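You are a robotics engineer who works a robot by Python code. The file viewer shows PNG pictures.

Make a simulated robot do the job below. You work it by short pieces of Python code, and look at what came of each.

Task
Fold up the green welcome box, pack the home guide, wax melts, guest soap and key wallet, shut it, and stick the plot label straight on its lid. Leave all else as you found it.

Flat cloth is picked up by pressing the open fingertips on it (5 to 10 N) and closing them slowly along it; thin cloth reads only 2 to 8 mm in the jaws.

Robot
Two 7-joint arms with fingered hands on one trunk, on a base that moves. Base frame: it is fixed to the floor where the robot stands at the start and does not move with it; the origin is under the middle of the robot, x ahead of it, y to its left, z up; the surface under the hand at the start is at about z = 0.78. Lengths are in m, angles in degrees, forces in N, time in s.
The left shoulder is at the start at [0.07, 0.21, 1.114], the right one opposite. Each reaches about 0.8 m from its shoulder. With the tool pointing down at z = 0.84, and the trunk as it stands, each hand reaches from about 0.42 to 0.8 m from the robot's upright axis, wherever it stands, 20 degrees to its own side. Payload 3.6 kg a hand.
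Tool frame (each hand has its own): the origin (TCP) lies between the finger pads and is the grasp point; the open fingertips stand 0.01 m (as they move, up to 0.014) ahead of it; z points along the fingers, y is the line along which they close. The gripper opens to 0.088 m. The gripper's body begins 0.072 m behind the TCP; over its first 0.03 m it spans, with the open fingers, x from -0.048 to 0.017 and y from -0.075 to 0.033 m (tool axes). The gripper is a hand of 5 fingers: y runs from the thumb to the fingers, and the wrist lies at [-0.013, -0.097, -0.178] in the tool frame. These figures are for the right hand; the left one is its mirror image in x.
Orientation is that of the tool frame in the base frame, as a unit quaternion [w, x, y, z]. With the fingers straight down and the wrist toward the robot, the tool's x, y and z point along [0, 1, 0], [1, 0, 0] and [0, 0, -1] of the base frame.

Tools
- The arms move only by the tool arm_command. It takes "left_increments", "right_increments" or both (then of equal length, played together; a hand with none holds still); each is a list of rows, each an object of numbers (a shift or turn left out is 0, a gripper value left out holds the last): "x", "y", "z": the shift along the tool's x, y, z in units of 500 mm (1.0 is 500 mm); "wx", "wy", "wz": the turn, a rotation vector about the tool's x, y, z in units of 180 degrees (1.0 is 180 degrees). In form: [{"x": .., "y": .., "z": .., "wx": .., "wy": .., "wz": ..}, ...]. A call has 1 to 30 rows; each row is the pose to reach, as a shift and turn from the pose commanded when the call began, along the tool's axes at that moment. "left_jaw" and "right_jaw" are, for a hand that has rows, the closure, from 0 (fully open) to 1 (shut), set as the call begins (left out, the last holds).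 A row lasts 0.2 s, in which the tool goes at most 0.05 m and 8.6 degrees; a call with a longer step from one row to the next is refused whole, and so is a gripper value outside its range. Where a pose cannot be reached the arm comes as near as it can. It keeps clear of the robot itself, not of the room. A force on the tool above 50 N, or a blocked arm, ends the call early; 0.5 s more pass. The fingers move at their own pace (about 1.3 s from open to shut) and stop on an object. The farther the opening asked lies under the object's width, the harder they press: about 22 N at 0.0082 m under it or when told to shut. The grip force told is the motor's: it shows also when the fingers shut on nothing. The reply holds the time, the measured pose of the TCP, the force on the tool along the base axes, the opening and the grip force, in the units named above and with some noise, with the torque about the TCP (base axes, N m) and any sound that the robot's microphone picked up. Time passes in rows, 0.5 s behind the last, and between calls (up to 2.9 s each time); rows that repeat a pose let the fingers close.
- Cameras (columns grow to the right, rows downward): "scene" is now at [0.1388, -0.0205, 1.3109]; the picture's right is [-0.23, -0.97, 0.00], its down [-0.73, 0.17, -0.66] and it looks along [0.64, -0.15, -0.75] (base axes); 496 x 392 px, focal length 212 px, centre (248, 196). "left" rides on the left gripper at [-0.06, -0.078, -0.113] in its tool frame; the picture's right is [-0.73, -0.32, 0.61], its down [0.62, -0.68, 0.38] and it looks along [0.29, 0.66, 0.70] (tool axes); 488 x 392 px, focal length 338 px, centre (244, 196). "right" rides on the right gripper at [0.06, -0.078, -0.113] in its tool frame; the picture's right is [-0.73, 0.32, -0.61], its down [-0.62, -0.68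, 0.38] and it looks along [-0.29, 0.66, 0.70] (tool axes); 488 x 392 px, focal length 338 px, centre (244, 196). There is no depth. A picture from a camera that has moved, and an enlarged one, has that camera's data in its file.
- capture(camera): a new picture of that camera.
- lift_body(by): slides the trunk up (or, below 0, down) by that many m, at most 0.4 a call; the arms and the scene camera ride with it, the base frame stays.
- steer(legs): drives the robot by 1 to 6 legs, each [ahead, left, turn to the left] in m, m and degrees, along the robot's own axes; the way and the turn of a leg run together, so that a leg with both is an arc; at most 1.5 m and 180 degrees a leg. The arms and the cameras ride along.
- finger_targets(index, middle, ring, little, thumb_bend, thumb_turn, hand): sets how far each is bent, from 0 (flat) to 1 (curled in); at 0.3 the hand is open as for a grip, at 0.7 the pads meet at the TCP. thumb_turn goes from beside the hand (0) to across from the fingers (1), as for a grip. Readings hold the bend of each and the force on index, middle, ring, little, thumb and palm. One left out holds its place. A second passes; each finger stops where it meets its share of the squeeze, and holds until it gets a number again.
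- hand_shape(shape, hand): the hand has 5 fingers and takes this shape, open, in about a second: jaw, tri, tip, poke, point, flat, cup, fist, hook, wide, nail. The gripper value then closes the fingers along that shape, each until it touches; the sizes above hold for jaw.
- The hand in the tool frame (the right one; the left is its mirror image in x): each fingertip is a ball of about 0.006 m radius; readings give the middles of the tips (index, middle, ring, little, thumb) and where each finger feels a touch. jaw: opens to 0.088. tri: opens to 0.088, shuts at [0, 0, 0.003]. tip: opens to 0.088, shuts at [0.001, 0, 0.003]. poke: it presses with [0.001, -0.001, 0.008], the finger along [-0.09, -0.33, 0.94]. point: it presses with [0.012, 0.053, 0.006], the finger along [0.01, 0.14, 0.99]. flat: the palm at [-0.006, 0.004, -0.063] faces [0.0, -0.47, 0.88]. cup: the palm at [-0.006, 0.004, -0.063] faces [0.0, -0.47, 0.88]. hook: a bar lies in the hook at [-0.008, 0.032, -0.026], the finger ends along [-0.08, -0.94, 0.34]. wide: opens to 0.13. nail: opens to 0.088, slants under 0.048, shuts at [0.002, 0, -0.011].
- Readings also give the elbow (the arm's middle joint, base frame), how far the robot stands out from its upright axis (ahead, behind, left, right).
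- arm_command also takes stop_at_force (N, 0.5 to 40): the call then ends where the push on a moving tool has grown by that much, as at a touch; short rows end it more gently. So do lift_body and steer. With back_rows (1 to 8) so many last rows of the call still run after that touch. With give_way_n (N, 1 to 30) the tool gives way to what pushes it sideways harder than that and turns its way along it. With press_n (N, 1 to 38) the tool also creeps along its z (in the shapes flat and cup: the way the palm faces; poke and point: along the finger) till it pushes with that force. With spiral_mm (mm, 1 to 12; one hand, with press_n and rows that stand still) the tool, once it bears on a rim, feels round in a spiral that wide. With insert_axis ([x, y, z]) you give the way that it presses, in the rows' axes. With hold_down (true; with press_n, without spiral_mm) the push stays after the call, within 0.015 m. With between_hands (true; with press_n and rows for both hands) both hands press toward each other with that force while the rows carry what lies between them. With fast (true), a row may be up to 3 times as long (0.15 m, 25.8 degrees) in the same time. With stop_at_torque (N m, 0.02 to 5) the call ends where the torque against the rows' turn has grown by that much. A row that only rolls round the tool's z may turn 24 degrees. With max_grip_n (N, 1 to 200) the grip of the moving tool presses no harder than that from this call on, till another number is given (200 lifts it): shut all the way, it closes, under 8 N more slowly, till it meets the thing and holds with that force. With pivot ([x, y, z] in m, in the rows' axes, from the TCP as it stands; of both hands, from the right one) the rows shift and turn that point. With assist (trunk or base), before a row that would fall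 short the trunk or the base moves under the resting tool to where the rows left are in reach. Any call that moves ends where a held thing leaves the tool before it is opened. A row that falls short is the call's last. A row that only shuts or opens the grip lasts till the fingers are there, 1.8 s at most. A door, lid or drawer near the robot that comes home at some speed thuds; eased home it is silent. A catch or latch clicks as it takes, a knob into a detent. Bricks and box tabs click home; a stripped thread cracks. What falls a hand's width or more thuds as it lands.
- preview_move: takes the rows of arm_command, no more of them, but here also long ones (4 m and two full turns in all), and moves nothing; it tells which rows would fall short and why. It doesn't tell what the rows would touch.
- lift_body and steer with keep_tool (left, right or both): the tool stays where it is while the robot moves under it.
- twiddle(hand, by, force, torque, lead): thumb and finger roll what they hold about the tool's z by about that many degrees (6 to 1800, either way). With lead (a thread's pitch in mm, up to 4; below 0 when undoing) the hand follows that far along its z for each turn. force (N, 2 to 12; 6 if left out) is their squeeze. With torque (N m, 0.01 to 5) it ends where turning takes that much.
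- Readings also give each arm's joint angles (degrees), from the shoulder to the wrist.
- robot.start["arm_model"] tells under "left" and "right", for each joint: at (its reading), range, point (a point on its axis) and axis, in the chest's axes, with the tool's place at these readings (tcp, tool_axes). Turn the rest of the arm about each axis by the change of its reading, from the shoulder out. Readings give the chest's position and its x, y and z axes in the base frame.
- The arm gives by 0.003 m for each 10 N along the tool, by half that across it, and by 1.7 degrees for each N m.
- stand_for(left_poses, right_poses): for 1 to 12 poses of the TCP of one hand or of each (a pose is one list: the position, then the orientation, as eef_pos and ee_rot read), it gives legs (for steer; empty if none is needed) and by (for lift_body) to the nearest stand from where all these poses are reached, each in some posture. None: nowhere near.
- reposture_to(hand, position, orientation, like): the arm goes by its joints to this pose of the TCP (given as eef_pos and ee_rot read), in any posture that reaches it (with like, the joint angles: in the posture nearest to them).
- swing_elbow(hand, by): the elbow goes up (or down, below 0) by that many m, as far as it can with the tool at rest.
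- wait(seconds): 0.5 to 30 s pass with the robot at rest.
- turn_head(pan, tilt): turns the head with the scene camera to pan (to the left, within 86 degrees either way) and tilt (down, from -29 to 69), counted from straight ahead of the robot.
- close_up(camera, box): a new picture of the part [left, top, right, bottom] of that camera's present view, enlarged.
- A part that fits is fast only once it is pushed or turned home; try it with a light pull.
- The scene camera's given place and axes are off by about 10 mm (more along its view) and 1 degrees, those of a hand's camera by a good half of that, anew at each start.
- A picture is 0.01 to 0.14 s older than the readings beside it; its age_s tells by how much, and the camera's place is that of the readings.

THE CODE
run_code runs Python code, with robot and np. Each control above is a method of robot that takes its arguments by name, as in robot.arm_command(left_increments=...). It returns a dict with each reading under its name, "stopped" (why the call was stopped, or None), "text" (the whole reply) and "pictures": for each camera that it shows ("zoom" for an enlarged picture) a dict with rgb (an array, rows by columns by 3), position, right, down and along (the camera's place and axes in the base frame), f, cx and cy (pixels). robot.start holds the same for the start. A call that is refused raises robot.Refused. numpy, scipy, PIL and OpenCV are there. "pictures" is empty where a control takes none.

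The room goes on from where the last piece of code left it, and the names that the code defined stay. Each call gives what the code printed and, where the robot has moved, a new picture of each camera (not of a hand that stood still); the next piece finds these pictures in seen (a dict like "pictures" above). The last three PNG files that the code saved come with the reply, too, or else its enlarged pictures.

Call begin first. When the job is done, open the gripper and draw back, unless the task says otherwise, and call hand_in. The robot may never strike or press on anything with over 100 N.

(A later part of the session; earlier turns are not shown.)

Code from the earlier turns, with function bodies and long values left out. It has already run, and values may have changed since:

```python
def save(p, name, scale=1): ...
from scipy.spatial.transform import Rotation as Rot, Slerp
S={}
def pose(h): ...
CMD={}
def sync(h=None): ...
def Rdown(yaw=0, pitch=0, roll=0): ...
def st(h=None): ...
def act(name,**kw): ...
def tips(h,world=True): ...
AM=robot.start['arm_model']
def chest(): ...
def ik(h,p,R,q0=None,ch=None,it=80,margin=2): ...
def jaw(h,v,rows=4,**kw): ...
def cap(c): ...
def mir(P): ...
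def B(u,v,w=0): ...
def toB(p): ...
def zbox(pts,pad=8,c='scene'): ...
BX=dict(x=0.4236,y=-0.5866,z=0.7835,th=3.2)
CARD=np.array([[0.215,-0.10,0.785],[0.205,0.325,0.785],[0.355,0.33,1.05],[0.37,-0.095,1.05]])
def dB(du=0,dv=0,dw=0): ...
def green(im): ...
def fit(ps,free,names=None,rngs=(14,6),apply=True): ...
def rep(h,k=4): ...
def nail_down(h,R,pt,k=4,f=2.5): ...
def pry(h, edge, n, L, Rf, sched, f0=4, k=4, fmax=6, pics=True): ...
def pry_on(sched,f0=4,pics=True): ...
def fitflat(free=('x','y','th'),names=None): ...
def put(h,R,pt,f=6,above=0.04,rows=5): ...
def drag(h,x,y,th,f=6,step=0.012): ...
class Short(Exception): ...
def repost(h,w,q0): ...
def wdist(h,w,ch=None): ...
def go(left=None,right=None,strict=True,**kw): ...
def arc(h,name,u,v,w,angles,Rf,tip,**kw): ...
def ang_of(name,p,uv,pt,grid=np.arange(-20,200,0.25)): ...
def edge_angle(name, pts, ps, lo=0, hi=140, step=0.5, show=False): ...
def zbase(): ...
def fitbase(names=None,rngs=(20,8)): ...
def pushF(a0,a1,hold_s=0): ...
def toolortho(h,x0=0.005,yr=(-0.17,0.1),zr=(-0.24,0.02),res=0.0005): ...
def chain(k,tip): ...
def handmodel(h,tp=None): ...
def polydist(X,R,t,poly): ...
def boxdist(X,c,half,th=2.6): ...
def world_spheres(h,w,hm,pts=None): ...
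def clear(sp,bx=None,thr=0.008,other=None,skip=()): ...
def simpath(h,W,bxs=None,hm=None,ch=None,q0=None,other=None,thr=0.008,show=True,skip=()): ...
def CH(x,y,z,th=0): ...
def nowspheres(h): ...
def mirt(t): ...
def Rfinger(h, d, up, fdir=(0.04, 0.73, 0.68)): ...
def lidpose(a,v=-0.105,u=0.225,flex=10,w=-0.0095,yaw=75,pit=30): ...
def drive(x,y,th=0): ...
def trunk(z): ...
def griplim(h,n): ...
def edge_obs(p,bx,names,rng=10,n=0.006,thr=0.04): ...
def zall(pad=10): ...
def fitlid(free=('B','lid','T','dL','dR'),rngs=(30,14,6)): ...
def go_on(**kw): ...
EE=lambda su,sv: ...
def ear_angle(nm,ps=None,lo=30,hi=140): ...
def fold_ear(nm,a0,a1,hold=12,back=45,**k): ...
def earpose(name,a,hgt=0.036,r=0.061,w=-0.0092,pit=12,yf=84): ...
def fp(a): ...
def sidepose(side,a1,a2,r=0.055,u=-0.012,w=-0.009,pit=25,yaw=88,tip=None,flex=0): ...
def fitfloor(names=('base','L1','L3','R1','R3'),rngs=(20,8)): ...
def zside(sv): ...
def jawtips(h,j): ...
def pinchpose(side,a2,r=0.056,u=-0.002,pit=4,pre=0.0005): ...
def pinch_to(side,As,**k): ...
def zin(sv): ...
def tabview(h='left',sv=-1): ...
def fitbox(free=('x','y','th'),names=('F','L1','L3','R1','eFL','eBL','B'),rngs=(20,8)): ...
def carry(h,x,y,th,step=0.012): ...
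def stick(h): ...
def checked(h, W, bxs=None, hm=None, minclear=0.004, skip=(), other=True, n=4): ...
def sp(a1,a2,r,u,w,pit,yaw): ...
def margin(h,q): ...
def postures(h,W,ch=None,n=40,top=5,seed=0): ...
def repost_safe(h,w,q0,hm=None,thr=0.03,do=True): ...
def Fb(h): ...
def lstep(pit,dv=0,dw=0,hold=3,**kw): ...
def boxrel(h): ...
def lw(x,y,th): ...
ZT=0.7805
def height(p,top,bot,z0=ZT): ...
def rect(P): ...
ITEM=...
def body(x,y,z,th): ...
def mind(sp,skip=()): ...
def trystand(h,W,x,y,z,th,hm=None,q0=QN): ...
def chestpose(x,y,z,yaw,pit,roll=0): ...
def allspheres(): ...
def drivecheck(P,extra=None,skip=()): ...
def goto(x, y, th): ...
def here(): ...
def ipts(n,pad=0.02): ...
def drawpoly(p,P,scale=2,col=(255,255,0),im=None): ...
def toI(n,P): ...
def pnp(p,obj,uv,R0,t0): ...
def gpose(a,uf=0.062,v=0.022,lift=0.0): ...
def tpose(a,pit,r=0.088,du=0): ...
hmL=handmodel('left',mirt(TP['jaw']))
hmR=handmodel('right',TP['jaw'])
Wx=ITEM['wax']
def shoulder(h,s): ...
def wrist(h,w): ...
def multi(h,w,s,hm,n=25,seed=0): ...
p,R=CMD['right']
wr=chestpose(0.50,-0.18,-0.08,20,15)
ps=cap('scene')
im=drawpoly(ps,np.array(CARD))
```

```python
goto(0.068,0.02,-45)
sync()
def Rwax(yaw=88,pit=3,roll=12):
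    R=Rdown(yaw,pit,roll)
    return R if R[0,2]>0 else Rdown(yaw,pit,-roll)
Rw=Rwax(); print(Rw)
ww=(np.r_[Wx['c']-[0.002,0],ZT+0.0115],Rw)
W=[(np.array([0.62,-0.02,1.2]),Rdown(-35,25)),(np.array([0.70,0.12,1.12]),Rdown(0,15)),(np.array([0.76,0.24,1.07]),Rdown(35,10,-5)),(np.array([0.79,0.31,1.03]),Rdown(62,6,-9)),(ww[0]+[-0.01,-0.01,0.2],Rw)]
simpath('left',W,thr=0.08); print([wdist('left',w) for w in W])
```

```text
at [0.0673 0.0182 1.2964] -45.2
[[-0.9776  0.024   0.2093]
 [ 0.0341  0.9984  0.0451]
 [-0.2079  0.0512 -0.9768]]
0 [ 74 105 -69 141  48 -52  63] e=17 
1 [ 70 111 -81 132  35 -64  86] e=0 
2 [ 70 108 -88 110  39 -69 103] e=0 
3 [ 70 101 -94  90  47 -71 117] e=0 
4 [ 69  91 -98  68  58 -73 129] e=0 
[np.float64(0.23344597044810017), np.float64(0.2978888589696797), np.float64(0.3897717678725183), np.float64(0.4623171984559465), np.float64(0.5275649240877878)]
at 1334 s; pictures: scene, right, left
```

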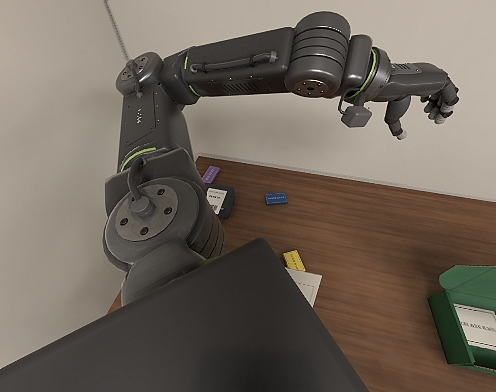

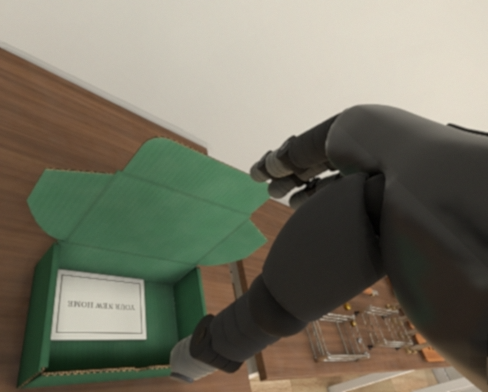

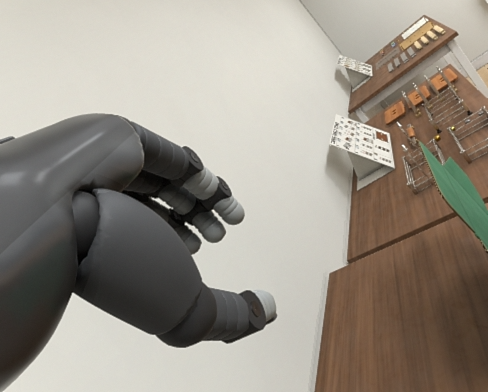

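```python
W[0]=(np.array([0.68,-0.06,1.17]),Rdown(-35,22))
simpath('left',W,thr=0.08)
go(left=W,step=0.025,astep=6,left_jaw=0.2,max_grip_n=200)
print(S['left_elbow'])
pl=cap('left'); save(drawpoly(pl,ipts('wax',0)),'a.png',1)
drivecheck([(0.0673,0.018,1.21,-45.2)])
```

```text
0 [ 88  93 -88 130  40 -55  65] e=0 
1 [ 85 111 -93 132  35 -67  80] e=0 
2 [  86  108 -100  110   37  -72   99] e=0 
3 [  86  101 -106   90   45  -74  115] e=0 
4 [  85   91 -113   68   58  -73  129] e=0 
left: p=[0.8079 0.363  0.9909] dcmd=[ 1.9  0.  -1.1]mm/0.2deg F=[-0.2, 0.0, -0.2] ff=[0.1, 0.2, 0.1, 0.1, 0.0, 0.0] gap=0.0694 q=[75.9, 92.0, -103.1, 69.6, 57.1, -74.2, 128.8]
[0.4957, 0.3254, 1.2777]
[  0.0673   0.018    1.21   -45.2   ] (74.0, 'card/Lupper:74') (50.0, 'table/col:50')
at 1346 s; pictures: scene, left, a.png
```

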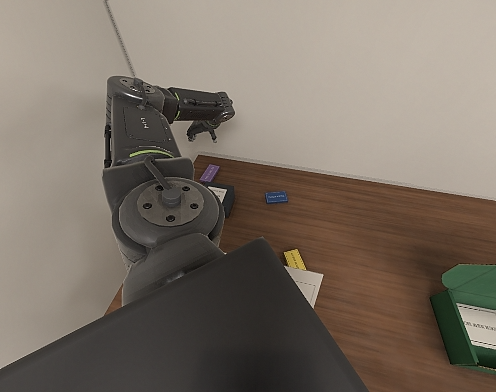

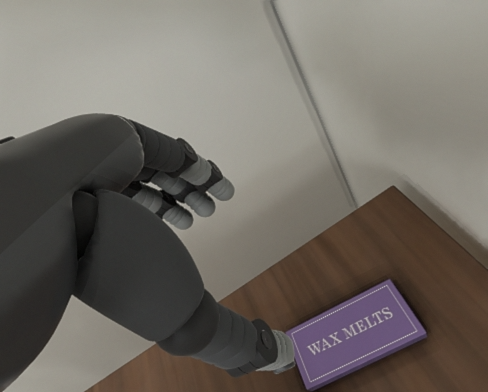

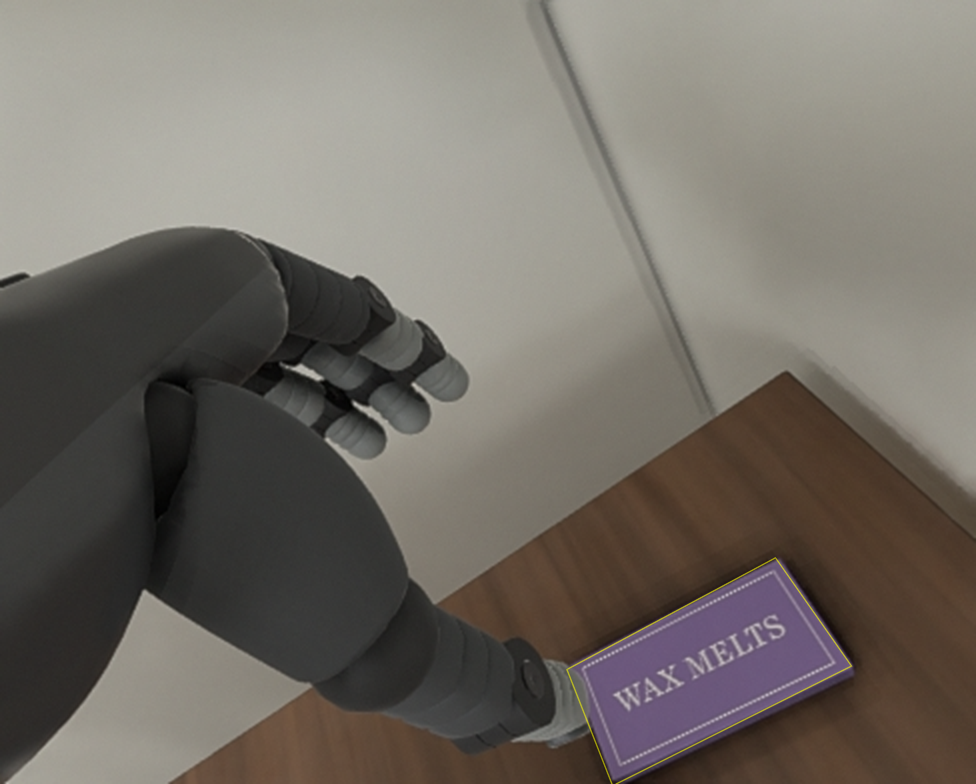

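```python
act('lift_body',by=-0.09); print(here())
W=[(ww[0]+[0,0,0.07],Rw),(ww[0]+[0,0,0.03],Rw),ww]
simpath('left',W,thr=0.07,skip=('table',)); print([wdist('left',w) for w in W])
go(left=W[:2],step=0.012,hold=1)
print(S['left_elbow'],clear(nowspheres('left'),thr=0.07,skip=('table',)))
pl=cap('left'); save(drawpoly(pl,ipts('wax',0)),'a.png',1)
print(np.round(toI('wax',tips('left')),4))
```

```text
(np.float64(0.0679), np.float64(0.0214), np.float64(1.2007), np.float64(-45.210675088916474))
0 [  72   85 -110   59   63  -65  130] e=0 card/upper:59
1 [  66   79 -113   52   68  -58  132] e=0 disp/little0:63 disp/palm:55 disp/ring_:67 card/upper:51
2 [  61   74 -115   45   74  -53  132] e=0 disp/little0:53 disp/palm:36 disp/ring_:44 disp/wrist:70 card/upper:42
[np.float64(0.5478718426150523), np.float64(0.5617489127637803), np.float64(0.5737687293561289)]
left: p=[0.8179 0.3725 0.8216] dcmd=[ 1.9 -0.5 -0.4]mm/0.2deg F=[-0.1, -0.5, 0.8] ff=[0.1, 0.0, 0.1, 0.1, 0.1, 0.1] gap=0.0694 q=[72.0, 79.5, -120.7, 52.8, 70.1, -57.2, 131.8]
[0.5261, 0.2779, 1.1598] ['disp/little0:64', 'disp/palm:56', 'disp/ring_:68', 'card/upper:52']
[[ 0.0047  0.0411  0.0417]
 [-0.0091  0.0403  0.0391]
 [-0.0231  0.0402  0.0386]
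 [-0.0388  0.0402  0.0479]
 [ 0.0008 -0.0425  0.0376]]
at 1352 s; pictures: scene, right, left, a.png
```

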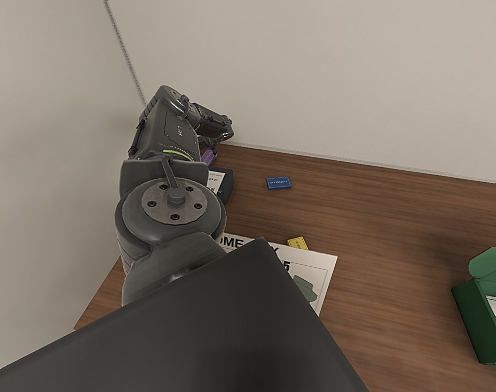

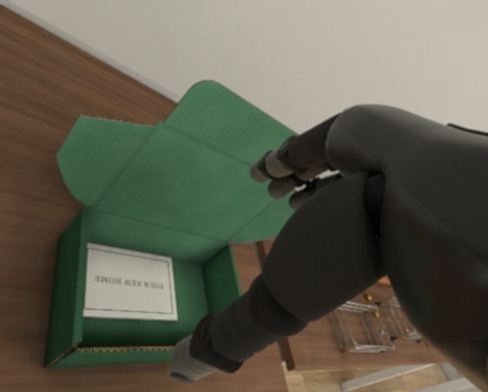

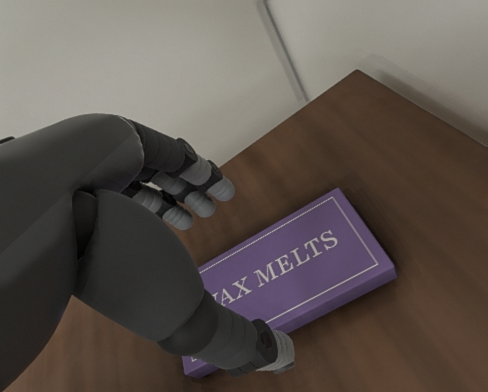

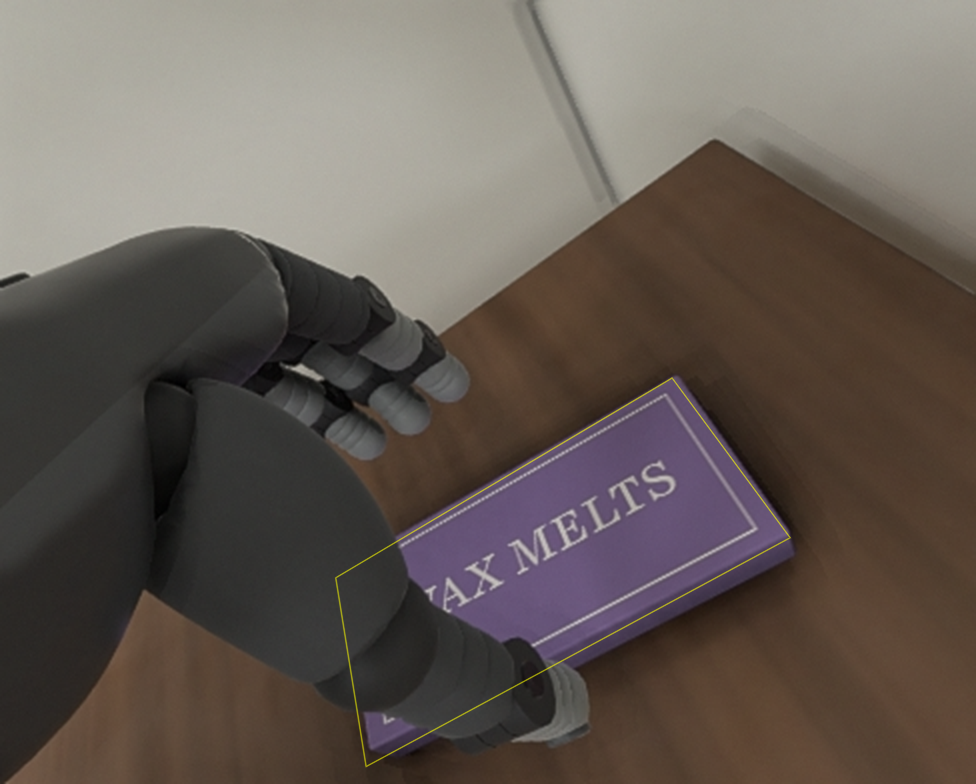

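```python
r=go(left=(ww[0]+[0.001,0.002,0.0005],Rw),step=0.004,hold=1,stop_at_force=3)
print(np.round(toI('wax',tips('left')),4))
jaw('left',0.33,rows=3,max_grip_n=14); jaw('left',0.6,rows=6); st('left'); print(S['left_grip_force'],np.round(toI('wax',tips('left')),4))
sync('left'); pG,RG=pose('left')
def iframe(n): I=ITEM[n]; return np.r_[I['c'],ZT],Rot.from_euler('z',I['a'],degrees=True).as_matrix()
Wx['c']=Wx['c']+[0.0008,0.0015]
t_,R_=iframe('wax'); HOLD={'left':(RG.T@(t_-pG),RG.T@R_)}
go_on(left=(pG+[0,0,0.02],RG),step=0.004,hold=3)
a0=cap('left'); act('wait',seconds=5); a1=cap('left')
save(np.hstack([a0['rgb'],a1['rgb']]),'a.png',1); st('left')
```

```text
left: p=[0.816  0.3763 0.7914] dcmd=[-1.   1.3 -1.1]mm/0.3deg F=[-0.3, 0.6, -0.2] ff=[0.1, 0.0, 0.1, 0.0, 0.0, 0.0] gap=0.0694 q=[64.4, 74.4, -120.8, 45.7, 76.1, -52.0, 131.4]
[[ 0.0027  0.0448  0.0115]
 [-0.0112  0.044   0.0089]
 [-0.0252  0.0439  0.0084]
 [-0.0408  0.0439  0.0177]
 [-0.0012 -0.0387  0.0074]]
left: p=[0.8159 0.3762 0.7915] dcmd=[-1.1  1.2 -1. ]mm/0.3deg F=[0.1, 0.8, -0.1] ff=[7.9, 3.3, 1.5, 1.2, 13.8, 0.0] gap=0.0455 q=[64.4, 74.4, -120.8, 45.7, 76.1, -52.0, 131.4]
13.3 [[ 0.0032  0.033   0.0102]
 [-0.0108  0.0332  0.0081]
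 [-0.025   0.0335  0.0079]
 [-0.0392  0.0308  0.0146]
 [-0.0003 -0.0266  0.0067]]
left: p=[0.8176 0.3757 0.8112] dcmd=[ 1.7 -0.5 -0.3]mm/0.1deg F=[-0.5, -0.6, -0.5] ff=[7.0, 4.1, 2.2, 1.0, 14.0, 0.0] gap=0.0452 q=[68.7, 77.9, -119.8, 50.3, 71.8, -55.4, 131.6]
left: p=[0.8176 0.3757 0.8111] dcmd=[ 1.7 -0.5 -0.4]mm/0.1deg F=[-0.3, -0.7, -0.6] ff=[7.8, 4.1, 1.9, 1.0, 13.7, 0.0] gap=0.0453 q=[68.7, 77.9, -119.8, 50.3, 71.8, -55.4, 131.6]
at 1368 s; pictures: scene, left, a.png
```

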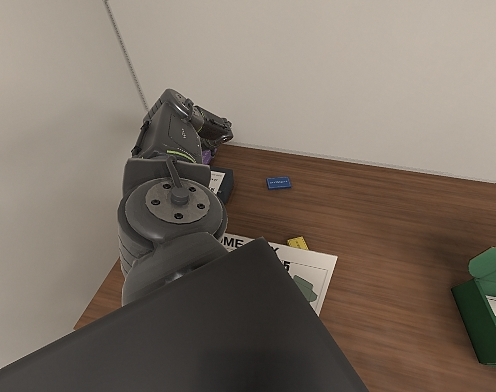

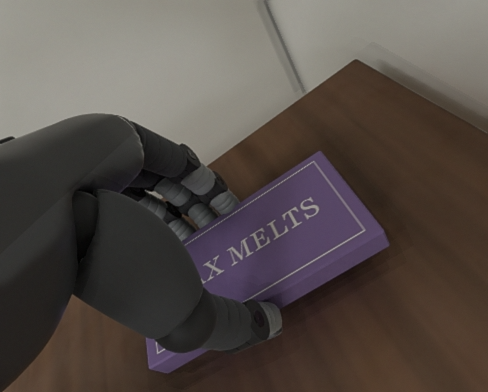

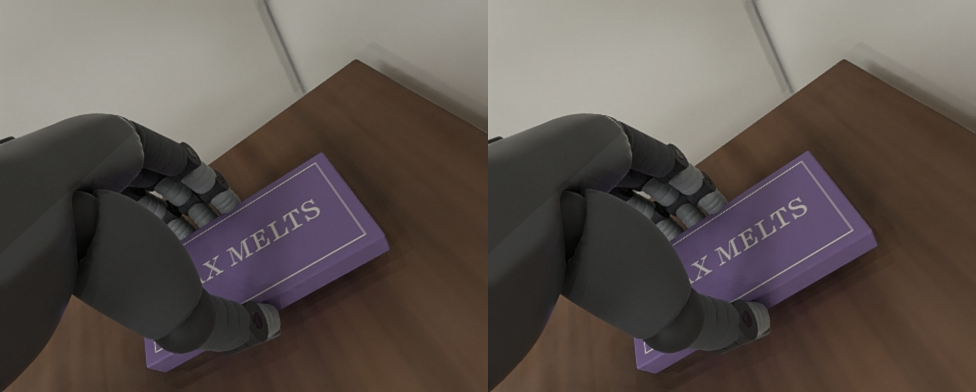

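```python
go_on(left=(pG+[-0.005,0,0.13],RG),step=0.012,hold=1,quiet=True)
act('lift_body',by=0.09)
def placepose(h,u,v,w,ang):
    t_=B(u,v,w); R_=Rot.from_euler('z',BX['th']+ang,degrees=True).as_matrix(); R=R_@HOLD[h][1].T
    return (t_-R@HOLD[h][0],R)
hmL2=handmodel('left')
for ang_,(u,v) in((0,(0.018,0.058)),(-90,(0.02,0.038))):
    w=placepose('left',u,v,0.0045,ang_)
    print(ang_,clear(world_spheres('left',w,hmL2),thr=0.025,skip=('table','base')))
    for s in[(-0.25,-0.8,1.18,-45),(-0.2,-0.7,1.2,-45),(-0.2,-0.55,1.2,-45),(-0.15,-0.85,1.2,0),(-0.1,-0.75,1.2,0)]:
        print(trystand('left',[(w[0]+[0,0,0.15],w[1]),w],*s,hmL2,q0=S['left_joint angles']))
```

```text
0 ['eFL/middle1:13', 'eFL/ring1:16', 'eBL/index1:20', 'eBL/middle1:13', 'eBL/ring2:24', 'L1/index1:22', 'L1/middle1:15', 'L1/ring1:19', 'L2/index0:24', 'L2/middle0:20', 'L2/ring0:24', 'L3/index1:13', 'L3/indextip:22', 'L3/little2:24', 'L3/littletip:22', 'L3/middle1:6', 'L3/middletip:21', 'L3/ring1:10', 'L3/ringtip:21', 'lid/cam:18']
None
None
None
None
None
-90 ['B/index1:19', 'B/middle1:11', 'B/middletip:24', 'B/ring1:15', 'B/ringtip:25', 'eBL/little0:24', 'L1/palm:25', 'L2/little0:18', 'L2/palm:17', 'L3/little0:17', 'L3/palm:17']
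{'st': (-0.25, -0.8, 1.18, -45), 'wd': np.float64(0.478), 'arm': (58.0, 'F/wrist:58'), 'body': (150, ''), 'mg': 13, 'q': array([  91,  103, -134,   86,   37,  -14,   86])}
{'st': (-0.2, -0.7, 1.2, -45), 'wd': np.float64(0.42), 'arm': (58.0, 'F/wrist:58'), 'body': (145.0, 'legR/base:145'), 'mg': 15, 'q': array([  84,   95, -132,  103,    8,  -32,  123])}
{'st': (-0.2, -0.55, 1.2, -45), 'wd': np.float64(0.42), 'arm': (58.0, 'F/wrist:58'), 'body': (150, ''), 'mg': 17, 'q': array([  70,   75, -112,  102,   18,  -50,  124])}
{'st': (-0.15, -0.85, 1.2, 0), 'wd': np.float64(0.494), 'arm': (58.0, 'F/wrist:58'), 'body': (125.0, 'legR/base:125'), 'mg': 41, 'q': array([  70,   52, -105,   81,   42,  -24,   73])}
{'st': (-0.1, -0.75, 1.2, 0), 'wd': np.float64(0.437), 'arm': (58.0, 'F/wrist:58'), 'body': (74.0, 'legR/base:74'), 'mg': 28, 'q': array([  69,   48, -105,   98,   22,  -41,   96])}
at 1375 s; pictures: scene, right, left
```

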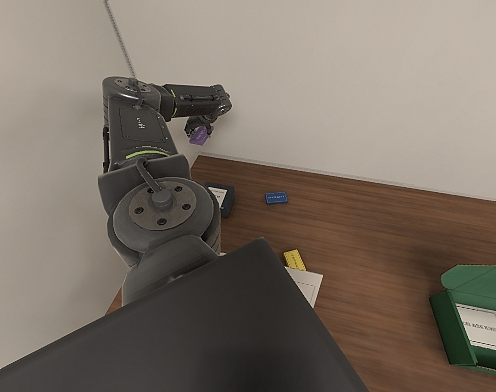

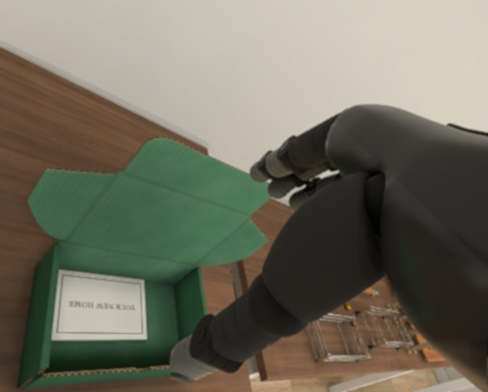

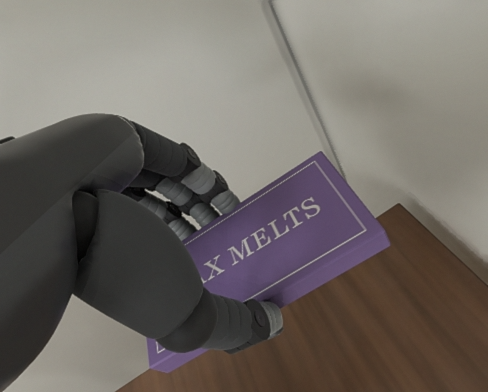

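```python
def Rz(a): return Rot.from_euler('z',a,degrees=True).as_matrix()
c,C=chest()
W=[(np.array([0.79,0.31,1.06]),Rz(-25)@RG),(np.array([0.76,0.22,1.09]),Rz(-55)@RG),(np.array([0.70,0.08,1.12]),Rz(-90)@RG),(np.array([0.62,-0.1,1.14]),Rz(-120)@RG)]
simpath('left',W,thr=0.08); print([wdist('left',w) for w in W])
go_on(left=W,step=0.03,astep=7)
drivecheck([(0.065,-0.12,1.29,-45),(-0.17,-0.4,1.29,-45),(-0.17,-0.4,1.29,-15),(-0.17,-0.66,1.29,-15)])
w=placepose('left',0.015,0.044,0.0045,-90)
print(trystand('left',[(w[0]+[0,0,0.15],w[1]),w],-0.17,-0.66,1.18,-15,hmL2,q0=S['left_joint angles']))
```

```text
0 [  88  105 -100   93   47  -76  111] e=0 
1 [ 88 110 -95 111  48 -69  93] e=0 
2 [ 89 107 -90 125  56 -63  74] e=0 
3 [ 90  83 -87 128  61 -64  69] e=0 
[np.float64(0.4522414310863906), np.float64(0.38833718531502764), np.float64(0.32930200915392455), np.float64(0.31510548277187694)]
left: p=[ 0.6194 -0.1009  1.1399] dcmd=[-0.6 -0.9 -0.1]mm/0.0deg F=[-0.5, -0.3, -0.3] ff=[8.3, 3.3, 1.7, 0.2, 13.5, 0.0] gap=0.0449 q=[82.3, 83.5, -79.8, 128.2, 59.9, -63.8, 68.7]
[  0.065  -0.12    1.29  -45.   ] (150, '') (51.0, 'table/col:51')
[ -0.17  -0.4    1.29 -45.  ] (73.0, 'T/Lmiddle2:73') (91.0, 'table/col:91')
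[ -0.17  -0.4    1.29 -15.  ] (102.0, 'T/Lring2:102') (150, '')
[ -0.17  -0.66   1.29 -15.  ] (123.0, 'T/Lmiddle2:123') (150, '')
{'st': (-0.17, -0.66, 1.18, -15), 'wd': np.float64(0.44), 'arm': (58.0, 'F/wrist:58'), 'body': (150, ''), 'mg': 17, 'q': array([ 61,  54, -91,  97,  25, -49,  94])}
at 1382 s; pictures: scene, left
```

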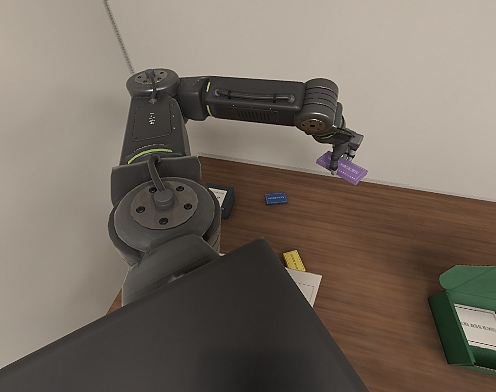

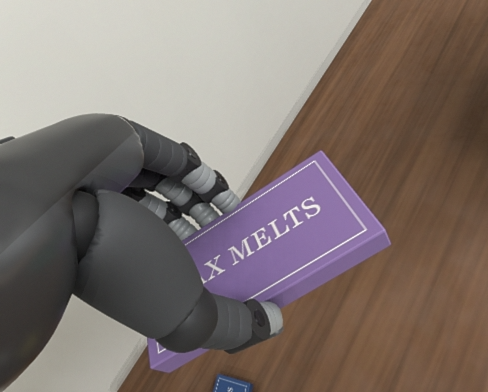

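```python
goto(0.065,-0.12,-45); goto(-0.17,-0.4,-15); goto(-0.17,-0.66,-15)
act('turn_head',pan=15,tilt=50)
act('lift_body',by=-0.11)
fitbox(names=('F','R1','R3','B','lid','dR','T'))
pl=cap('left'); 
def heldpts(h,n):
    l=ITEM[n]['l']; P=np.array([(s*l[0]/2,t*l[1]/2,l[2]) for s,t in((1,1),(1,-1),(-1,-1),(-1,1))]); p,R=pose(h)
    return (P@HOLD[h][1].T+HOLD[h][0])@R.T+p
save(drawpoly(pl,heldpts('left','wax')),'a.png',1)
w=placepose('left',0.015,0.044,0.0045,-90)
W=[(w[0]+dB(-0.02,0,0.17),w[1]),(w[0]+dB(0,0,0.09),w[1]),(w[0]+dB(0,0,0.02),w[1]),w]
simpath('left',W,thr=0.02,skip=('table',),other=nowspheres('right'))
```

```text
at [ 0.0631 -0.1207  1.2958] -45.3
at [-0.1713 -0.3999  1.2966] -14.9
at [-0.1672 -0.6524  1.2961] -15.0
fit 262 pts, med 0.57 {'x': 0.4273, 'y': -0.6101, 'th': 4.2}
0 [ 77  62 -83 115  45 -68  85] e=0 
1 [ 69  58 -87 106  36 -58  88] e=0 
2 [ 62  54 -90  99  27 -52  93] e=0 B/middle1:17 L2/little0:17 L3/little0:16 lid/middle1:19
3 [ 60  53 -90  96  25 -50  94] e=0 base/index2:15 base/indextip:9 base/little2:20 base/littletip:13 base/middle2:12 base/middletip:6 base/ring2:13 base/ringtip:7 base/thumb2:13 base/thumbtip:4 B/middle1:15 eBL/little0:19 L1/palm:19 L2/little0:12 L2/palm:12 L3/little0:11 L3/palm:11
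at 1400 s; pictures: scene, right, left, a.png
```

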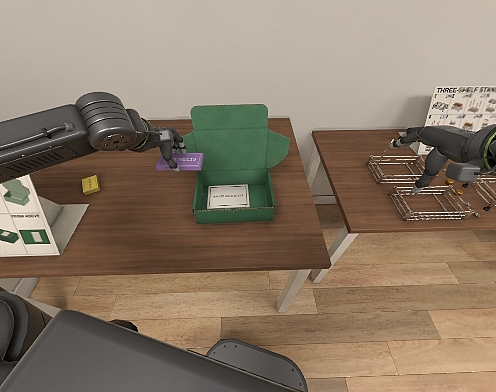

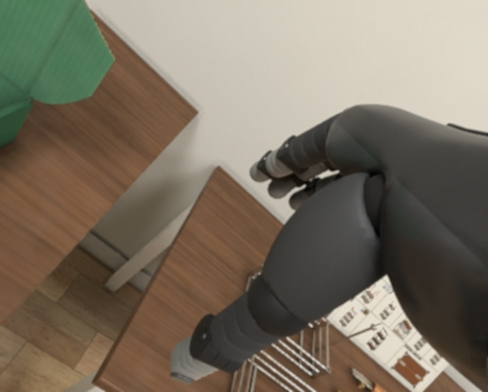

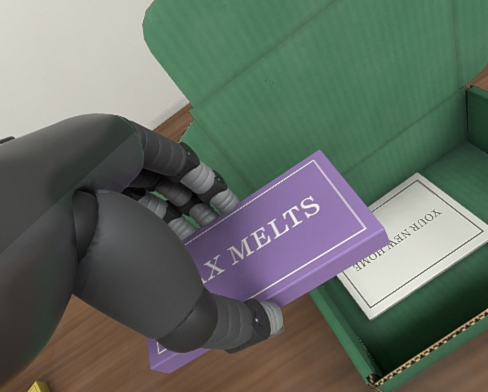

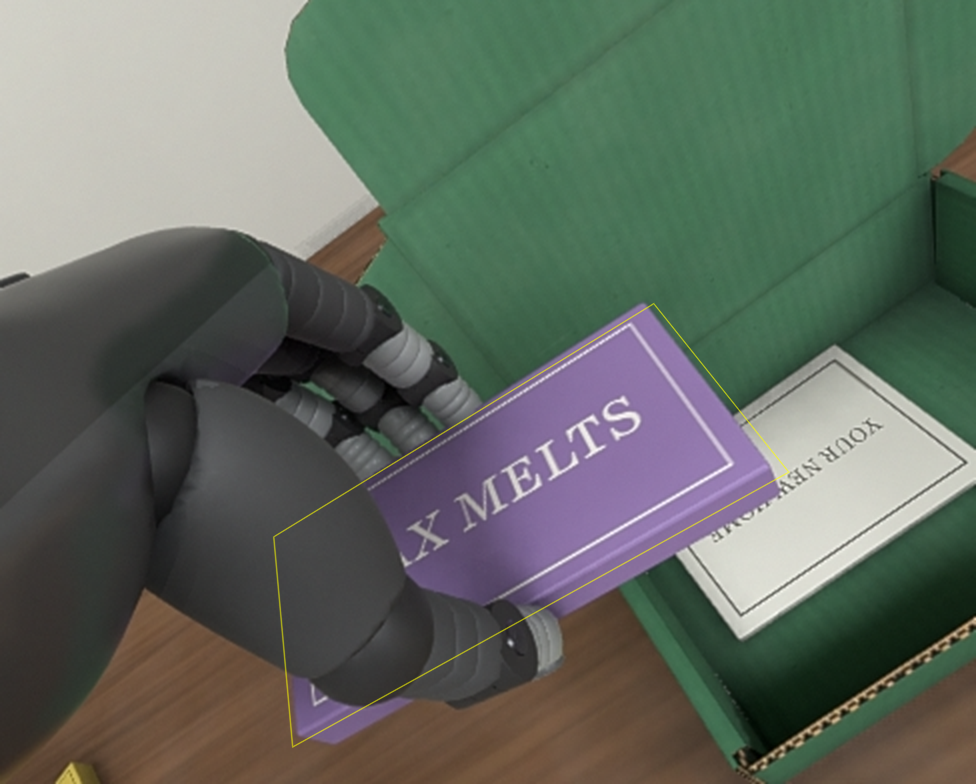

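```python
w=placepose('left',0.015,0.041,0.0045,-90)
W=[(w[0]+dB(-0.02,0,0.17),w[1]),(w[0]+dB(0,0,0.09),w[1])]
go_on(left=W,step=0.02,quiet=True)
go_on(left=(w[0]+dB(0,0,0.008),w[1]),step=0.01,hold=1,quiet=True)
r=go(left=(w[0]+dB(0,0,-0.004),w[1]),step=0.001,stop_at_force=2.5)
print(toB(pose('left')[0])-toB(w[0]))
z=zbox([B(u,v,w_) for u in(-.09,.09) for v in(-.13,.13) for w_ in(0,.1)]); save(z,'b.png',2)
```

```text
> stopped in row 9 (left hand): the force on the tool changed by as much as was asked; the commanded pose now lies on the row's line, as far along as the tool got
left: p=[ 0.4404 -0.5652  0.8015] dcmd=[0. 0. 0.]mm/0.0deg F=[-0.1, -0.2, 0.5] ff=[7.8, 3.6, 1.7, 0.6, 13.0, 0.1] gap=0.045 q=[59.2, 53.2, -88.9, 97.5, 23.9, -51.1, 94.3]
[-0.0003 -0.0002  0.0025]
at 1412 s; pictures: scene, left, b.png
```

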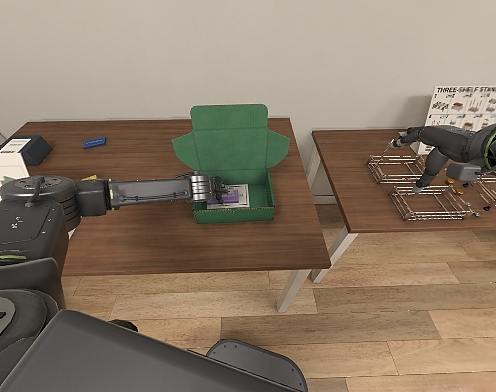

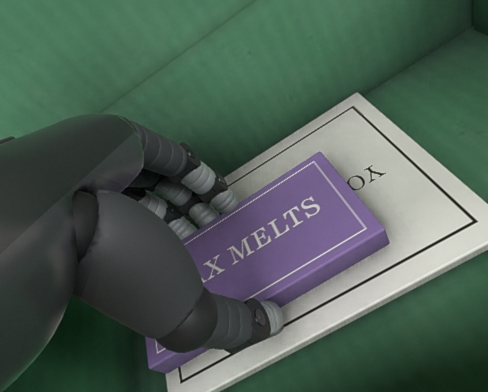

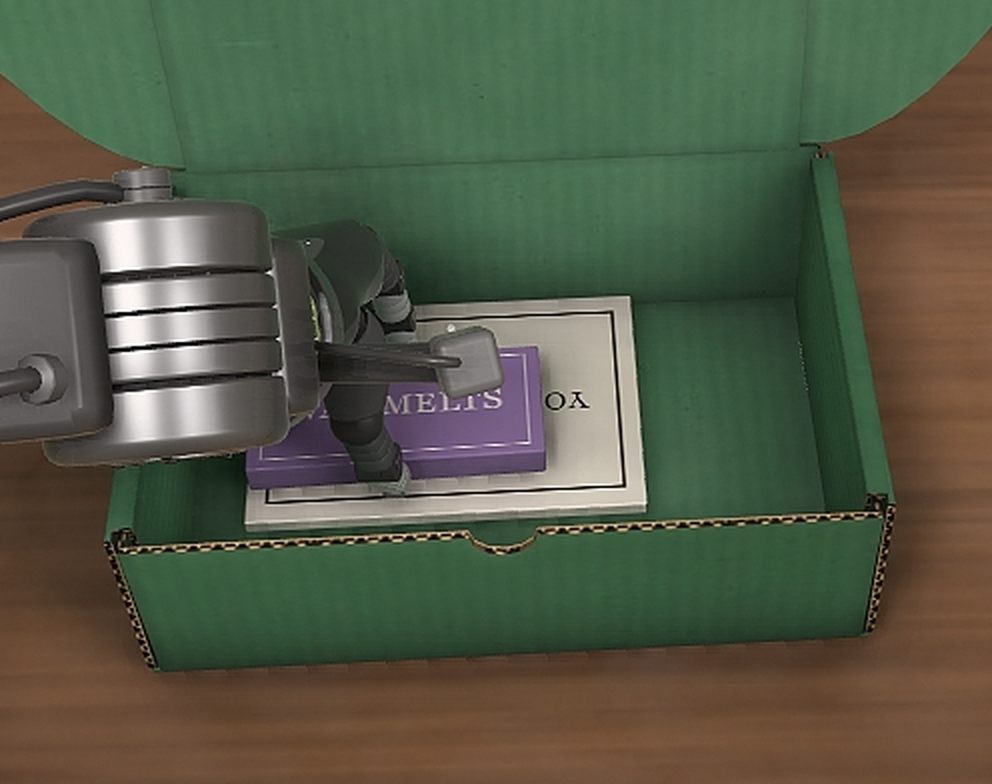

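```python
p,R=CMD['left']
go_on(left=(p+[0,0,-0.001],R),step=0.001,hold=1,quiet=True)
jaw('left',0.29,rows=5,max_grip_n=200); st('left')
go_on(left=[(p+dB(0,0,0.03),R),(p+dB(-0.005,0,0.1),R),(p+dB(-0.07,0.06,0.22),R)],step=0.012,quiet=True)
z=zbox([B(u,v,w_) for u in(-.09,.09) for v in(-.13,.13) for w_ in(0,.1)]); save(z,'b.png',2)
So=ITEM['soap']
ws=(np.r_[So['c'],ZT+0.012],Rdown(120.2,0))
for s in[(0.0,-0.35,1.25,50),(-0.05,-0.3,1.25,45),(-0.05,-0.2,1.25,45),(0.0,-0.25,1.25,60),(-0.1,-0.25,1.25,30),(-0.1,-0.3,1.2,45)]:
    print(trystand('right',[(ws[0]+[0,0,0.15],ws[1]),ws],*s,hmR))
print(clear(world_spheres('right',ws,hmR),thr=0.1))
ws2=(np.r_[So['c'],ZT+0.012],Rdown(-59.8,0)); print(clear(world_spheres('left',ws2,hmL),thr=0.1))
ws3=(np.r_[So['c'],ZT+0.012],Rdown(30.2,0)); print(clear(world_spheres('right',ws3,hmR),thr=0.1))
```

```text
left: p=[ 0.4409 -0.5639  0.8001] dcmd=[ 0.5  1.3 -0.4]mm/0.4deg F=[-1.2, 0.4, 0.8] ff=[0.0, 0.0, 0.1, 0.0, 0.6, 0.0] gap=0.0627 q=[58.9, 53.3, -88.7, 97.2, 23.9, -50.4, 94.5]
{'st': (0.0, -0.35, 1.25, 50), 'wd': np.float64(0.541), 'arm': (71.0, 'T/upper:71'), 'body': (136.0, 'table/col:136'), 'mg': 33, 'q': array([ 58,  39, -90,  63, 116, -40, -70])}
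{'st': (-0.05, -0.3, 1.25, 45), 'wd': np.float64(0.565), 'arm': (101.0, 'T/upper:101'), 'body': (150, ''), 'mg': 26, 'q': array([ 58,  36, -87,  51, 121, -49, -83])}
{'st': (-0.05, -0.2, 1.25, 45), 'wd': np.float64(0.526), 'arm': (117.0, 'card/fore:117'), 'body': (150, ''), 'mg': 28, 'q': array([ 56,  53, -91,  69, 126, -44, -87])}
{'st': (0.0, -0.25, 1.25, 60), 'wd': np.float64(0.472), 'arm': (114.0, 'T/upper:114'), 'body': (112.0, 'table/col:112'), 'mg': 32, 'q': array([  57,   70, -102,   88,  132,  -26,  -82])}
None
None
['table/index2:10', 'table/indextip:4', 'table/little2:28', 'table/littletip:21', 'table/middle2:10', 'table/middletip:3', 'table/palm:73', 'table/ring2:12', 'table/ringtip:5', 'table/thumb2:13', 'table/thumbtip:4', 'cardback/index2:29', 'cardback/indextip:28', 'cardback/little2:68', 'cardback/littletip:65', 'cardback/middle2:38', 'cardback/middletip:41', 'cardback/palm:69', 'cardback/ring2:53', 'cardback/ringtip:53', 'cardback/thumb1:75', 'cardback/thumbtip:80']
['table/index2:10', 'table/indextip:4', 'table/little2:28', 'table/littletip:21', 'table/middle2:10', 'table/middletip:3', 'table/palm:73', 'table/ring2:12', 'table/ringtip:5', 'table/thumb2:13', 'table/thumbtip:4', 'cardback/cam:92', 'cardback/index1:71', 'cardback/indextip:76', 'cardback/middle2:89', 'cardback/middletip:88', 'cardback/palm:80', 'cardback/ring_:88', 'cardback/ringtip:99', 'cardback/thumb2:33', 'cardback/thumbtip:33', 'card/cam:59', 'card/ring_:97', 'card/wrist:58']
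['table/index2:10', 'table/indextip:4', 'table/little2:28', 'table/littletip:21', 'table/middle2:10', 'table/middletip:3', 'table/palm:73', 'table/ring2:12', 'table/ringtip:5', 'table/thumb2:13', 'table/thumbtip:4', 'cardback/cam:92', 'cardback/index0:88', 'cardback/indextip:99', 'cardback/palm:77', 'cardback/ring_:80', 'cardback/thumb2:13', 'cardback/thumbtip:11', 'card/cam:51', 'card/ring_:69', 'card/wrist:24']
at 1423 s; pictures: scene, left, b.png
```

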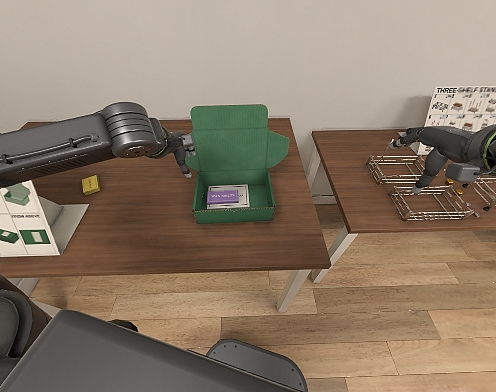

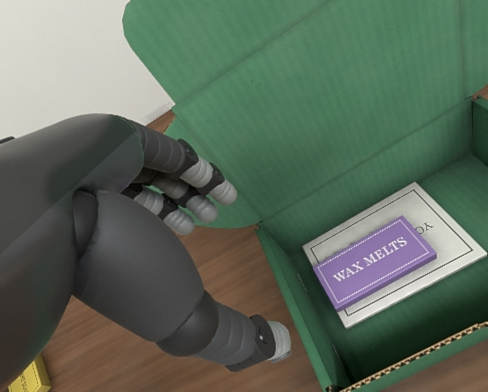

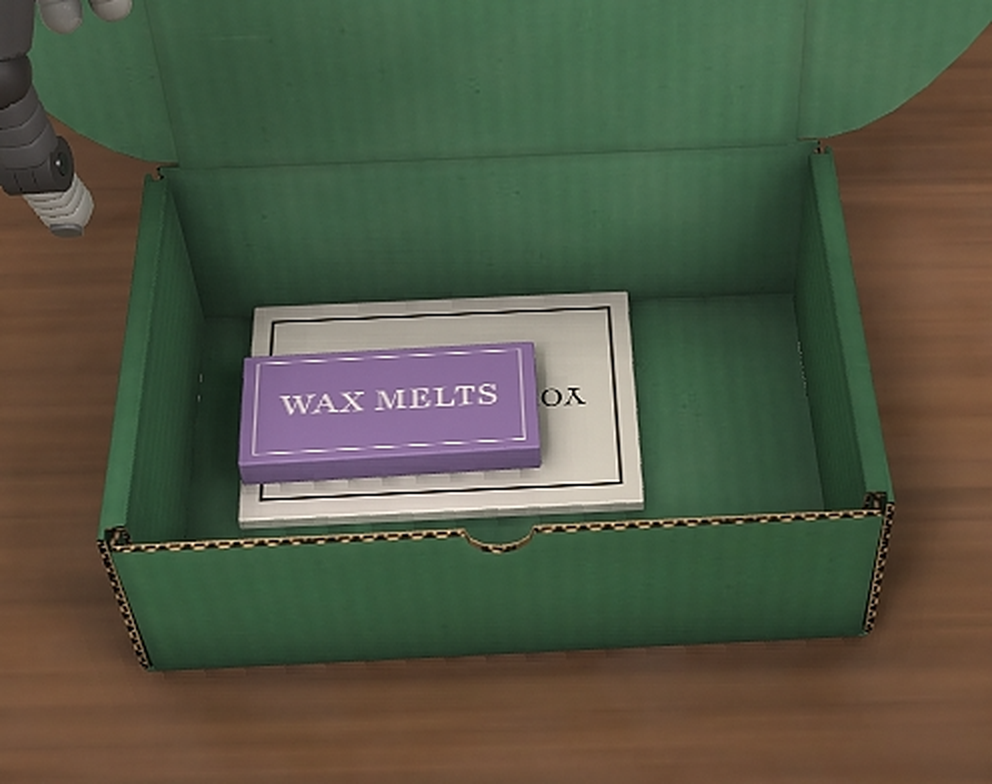

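```python
act('lift_body',by=0.12)
wl=chestpose(0.47,0.2,-0.02,-25,30); simpath('left',[wl],thr=0.05)
go(left=wl,step=0.03)
ok=drivecheck([(-0.15,-0.45,1.3,-15),(-0.15,-0.45,1.3,50),(-0.03,-0.23,1.3,50),(-0.03,-0.23,1.25,50)])
print(S['right_joint angles'])
ch=CH(-0.03,-0.23,1.25,50); c,C=chest(); p,R=pose('right'); p1=ch[1]@C.T@(p-c)+ch[0]; print(p1)
W=[(p1,ch[1]@C.T@R),(np.array([0.5,-0.05,1.1]),Rdown(95,8)),(ws[0]+[0.01,-0.01,0.2],ws[1]),(ws[0]+[0,0,0.1],ws[1]),ws]
simpath('right',W,ch=ch,thr=0.1,skip=('table',))
```

```text
0 [ 90  80 -70 137  63 -49  45] e=0 
left: p=[ 0.3357 -0.5861  1.2851] dcmd=[-2.2913 -0.4399  1.1   ]mm/0.3deg F=[-0.2, 0.6, 0.2] ff=[0.0, 0.0, 0.0, 0.0, 0.1, 0.0] gap=0.0624 q=[88.1, 80.5, -67.4, 137.2, 63.2, -49.6, 44.5]
[ -0.15  -0.45   1.3  -15.  ] (150, '') (150, '')
[-0.15 -0.45  1.3  50.  ] (150, '') (150, '')
[-0.03 -0.23  1.3  50.  ] (133.0, 'card/Rthumbtip:133') (150, '')
[-0.03 -0.23  1.25 50.  ] (91.0, 'card/Rthumbtip:91') (150, '')
[71.5, 61.9, -53.3, 128.3, 60.3, -72.5, 43.3]
[0.4279 0.0381 1.1753]
0 [ 71  62 -53 128  60 -72  43] e=0 card/thumb2:99 card/thumbtip:91
1 [ 59  81 -54 113 100 -54 -17] e=0 
2 [ 53  72 -59  98 108 -63 -55] e=0 T/fore:89 T/upper:87 card/index0:93 card/middle1:98 card/palm:98
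3 [ 45  66 -63  91 105 -53 -62] e=0 T/fore:81 T/upper:79 cardback/index2:95 cardback/indextip:88 cardback/middle2:99 cardback/middletip:94
4 [ 38  56 -65  76 108 -47 -75] e=0 T/fore:94 T/upper:92 dL/fore:83 dL/upper:85 cardback/index2:29 cardback/indextip:29 cardback/little2:68 cardback/littletip:66 cardback/middle2:38 cardback/middletip:41 cardback/palm:69 cardback/ring2:53 cardback/ringtip:53 cardback/thumb1:75 cardback/thumbtip:81
at 1429 s; pictures: scene, right, left
```

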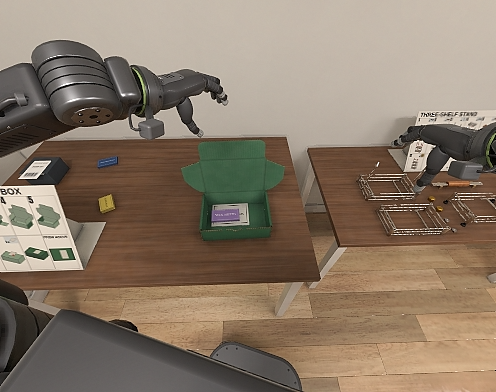

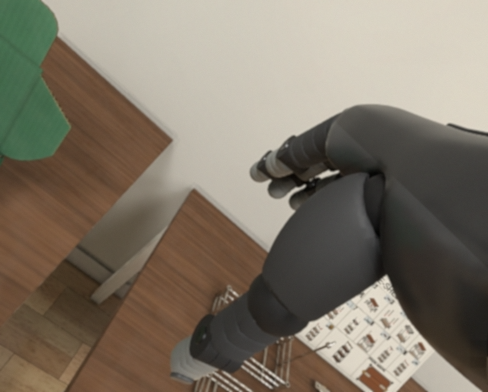

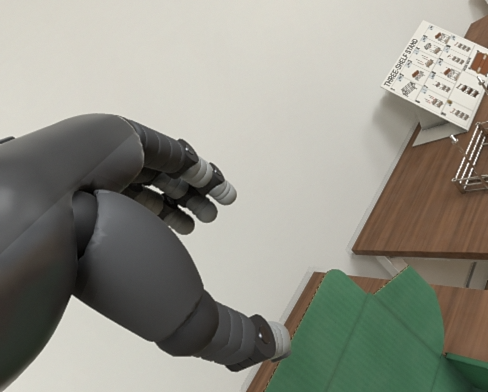

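```python
goto(-0.15,-0.45,50); goto(-0.03,-0.23,50)
act('lift_body',by=-0.05); act('turn_head',pan=-25,tilt=55)
Rs=Rdown(120.2,0.5)
ws=(np.r_[So['c'],ZT+0.0125]-Rs@[-0.003,0,0],Rs)
W=[(np.array([0.5,-0.05,1.1]),Rdown(95,8)),(ws[0]+[0.01,-0.01,0.2],Rs),(ws[0]+[0,0,0.045],Rs)]
simpath('right',W,thr=0.07,skip=('table',))
go(right=W,step=0.025,right_jaw=0.2,hold=1)
print(clear(nowspheres('right'),thr=0.07,skip=('table',)))
pr=cap('right'); save(drawpoly(pr,ipts('soap',0)),'a.png',1)
print(np.round(toI('soap',tips('right')),4))
```

```text
at [-0.1511 -0.4479  1.3037] 49.7
at [-0.031  -0.2294  1.3033] 49.7
0 [ 59  80 -54 113 100 -53 -18] e=0 
1 [ 52  72 -59  98 109 -62 -56] e=0 
2 [ 40  60 -65  83 107 -49 -70] e=0 cardback/index2:46 cardback/indextip:41 cardback/middle2:53 cardback/middletip:50 cardback/ring2:65 cardback/ringtip:61
right: p=[ 0.4964 -0.0646  0.8393] dcmd=[-1.4072 -2.8909  1.3   ]mm/0.2deg F=[0.0, -0.6, 0.5] ff=[0.0, 0.0, 0.1, 0.0, 0.0, 0.0] gap=0.0713 q=[38.6, 60.8, -62.2, 84.4, 105.5, -49.3, -68.8]
['cardback/index2:47', 'cardback/indextip:42', 'cardback/middle2:54', 'cardback/middletip:52', 'cardback/ring2:67', 'cardback/ringtip:64']
[[-0.0105  0.0384  0.0543]
 [ 0.0031  0.0395  0.056 ]
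 [ 0.0176  0.0409  0.0592]
 [ 0.029   0.0382  0.0717]
 [-0.0051 -0.0427  0.0558]]
at 1446 s; pictures: scene, right, left, a.png
```

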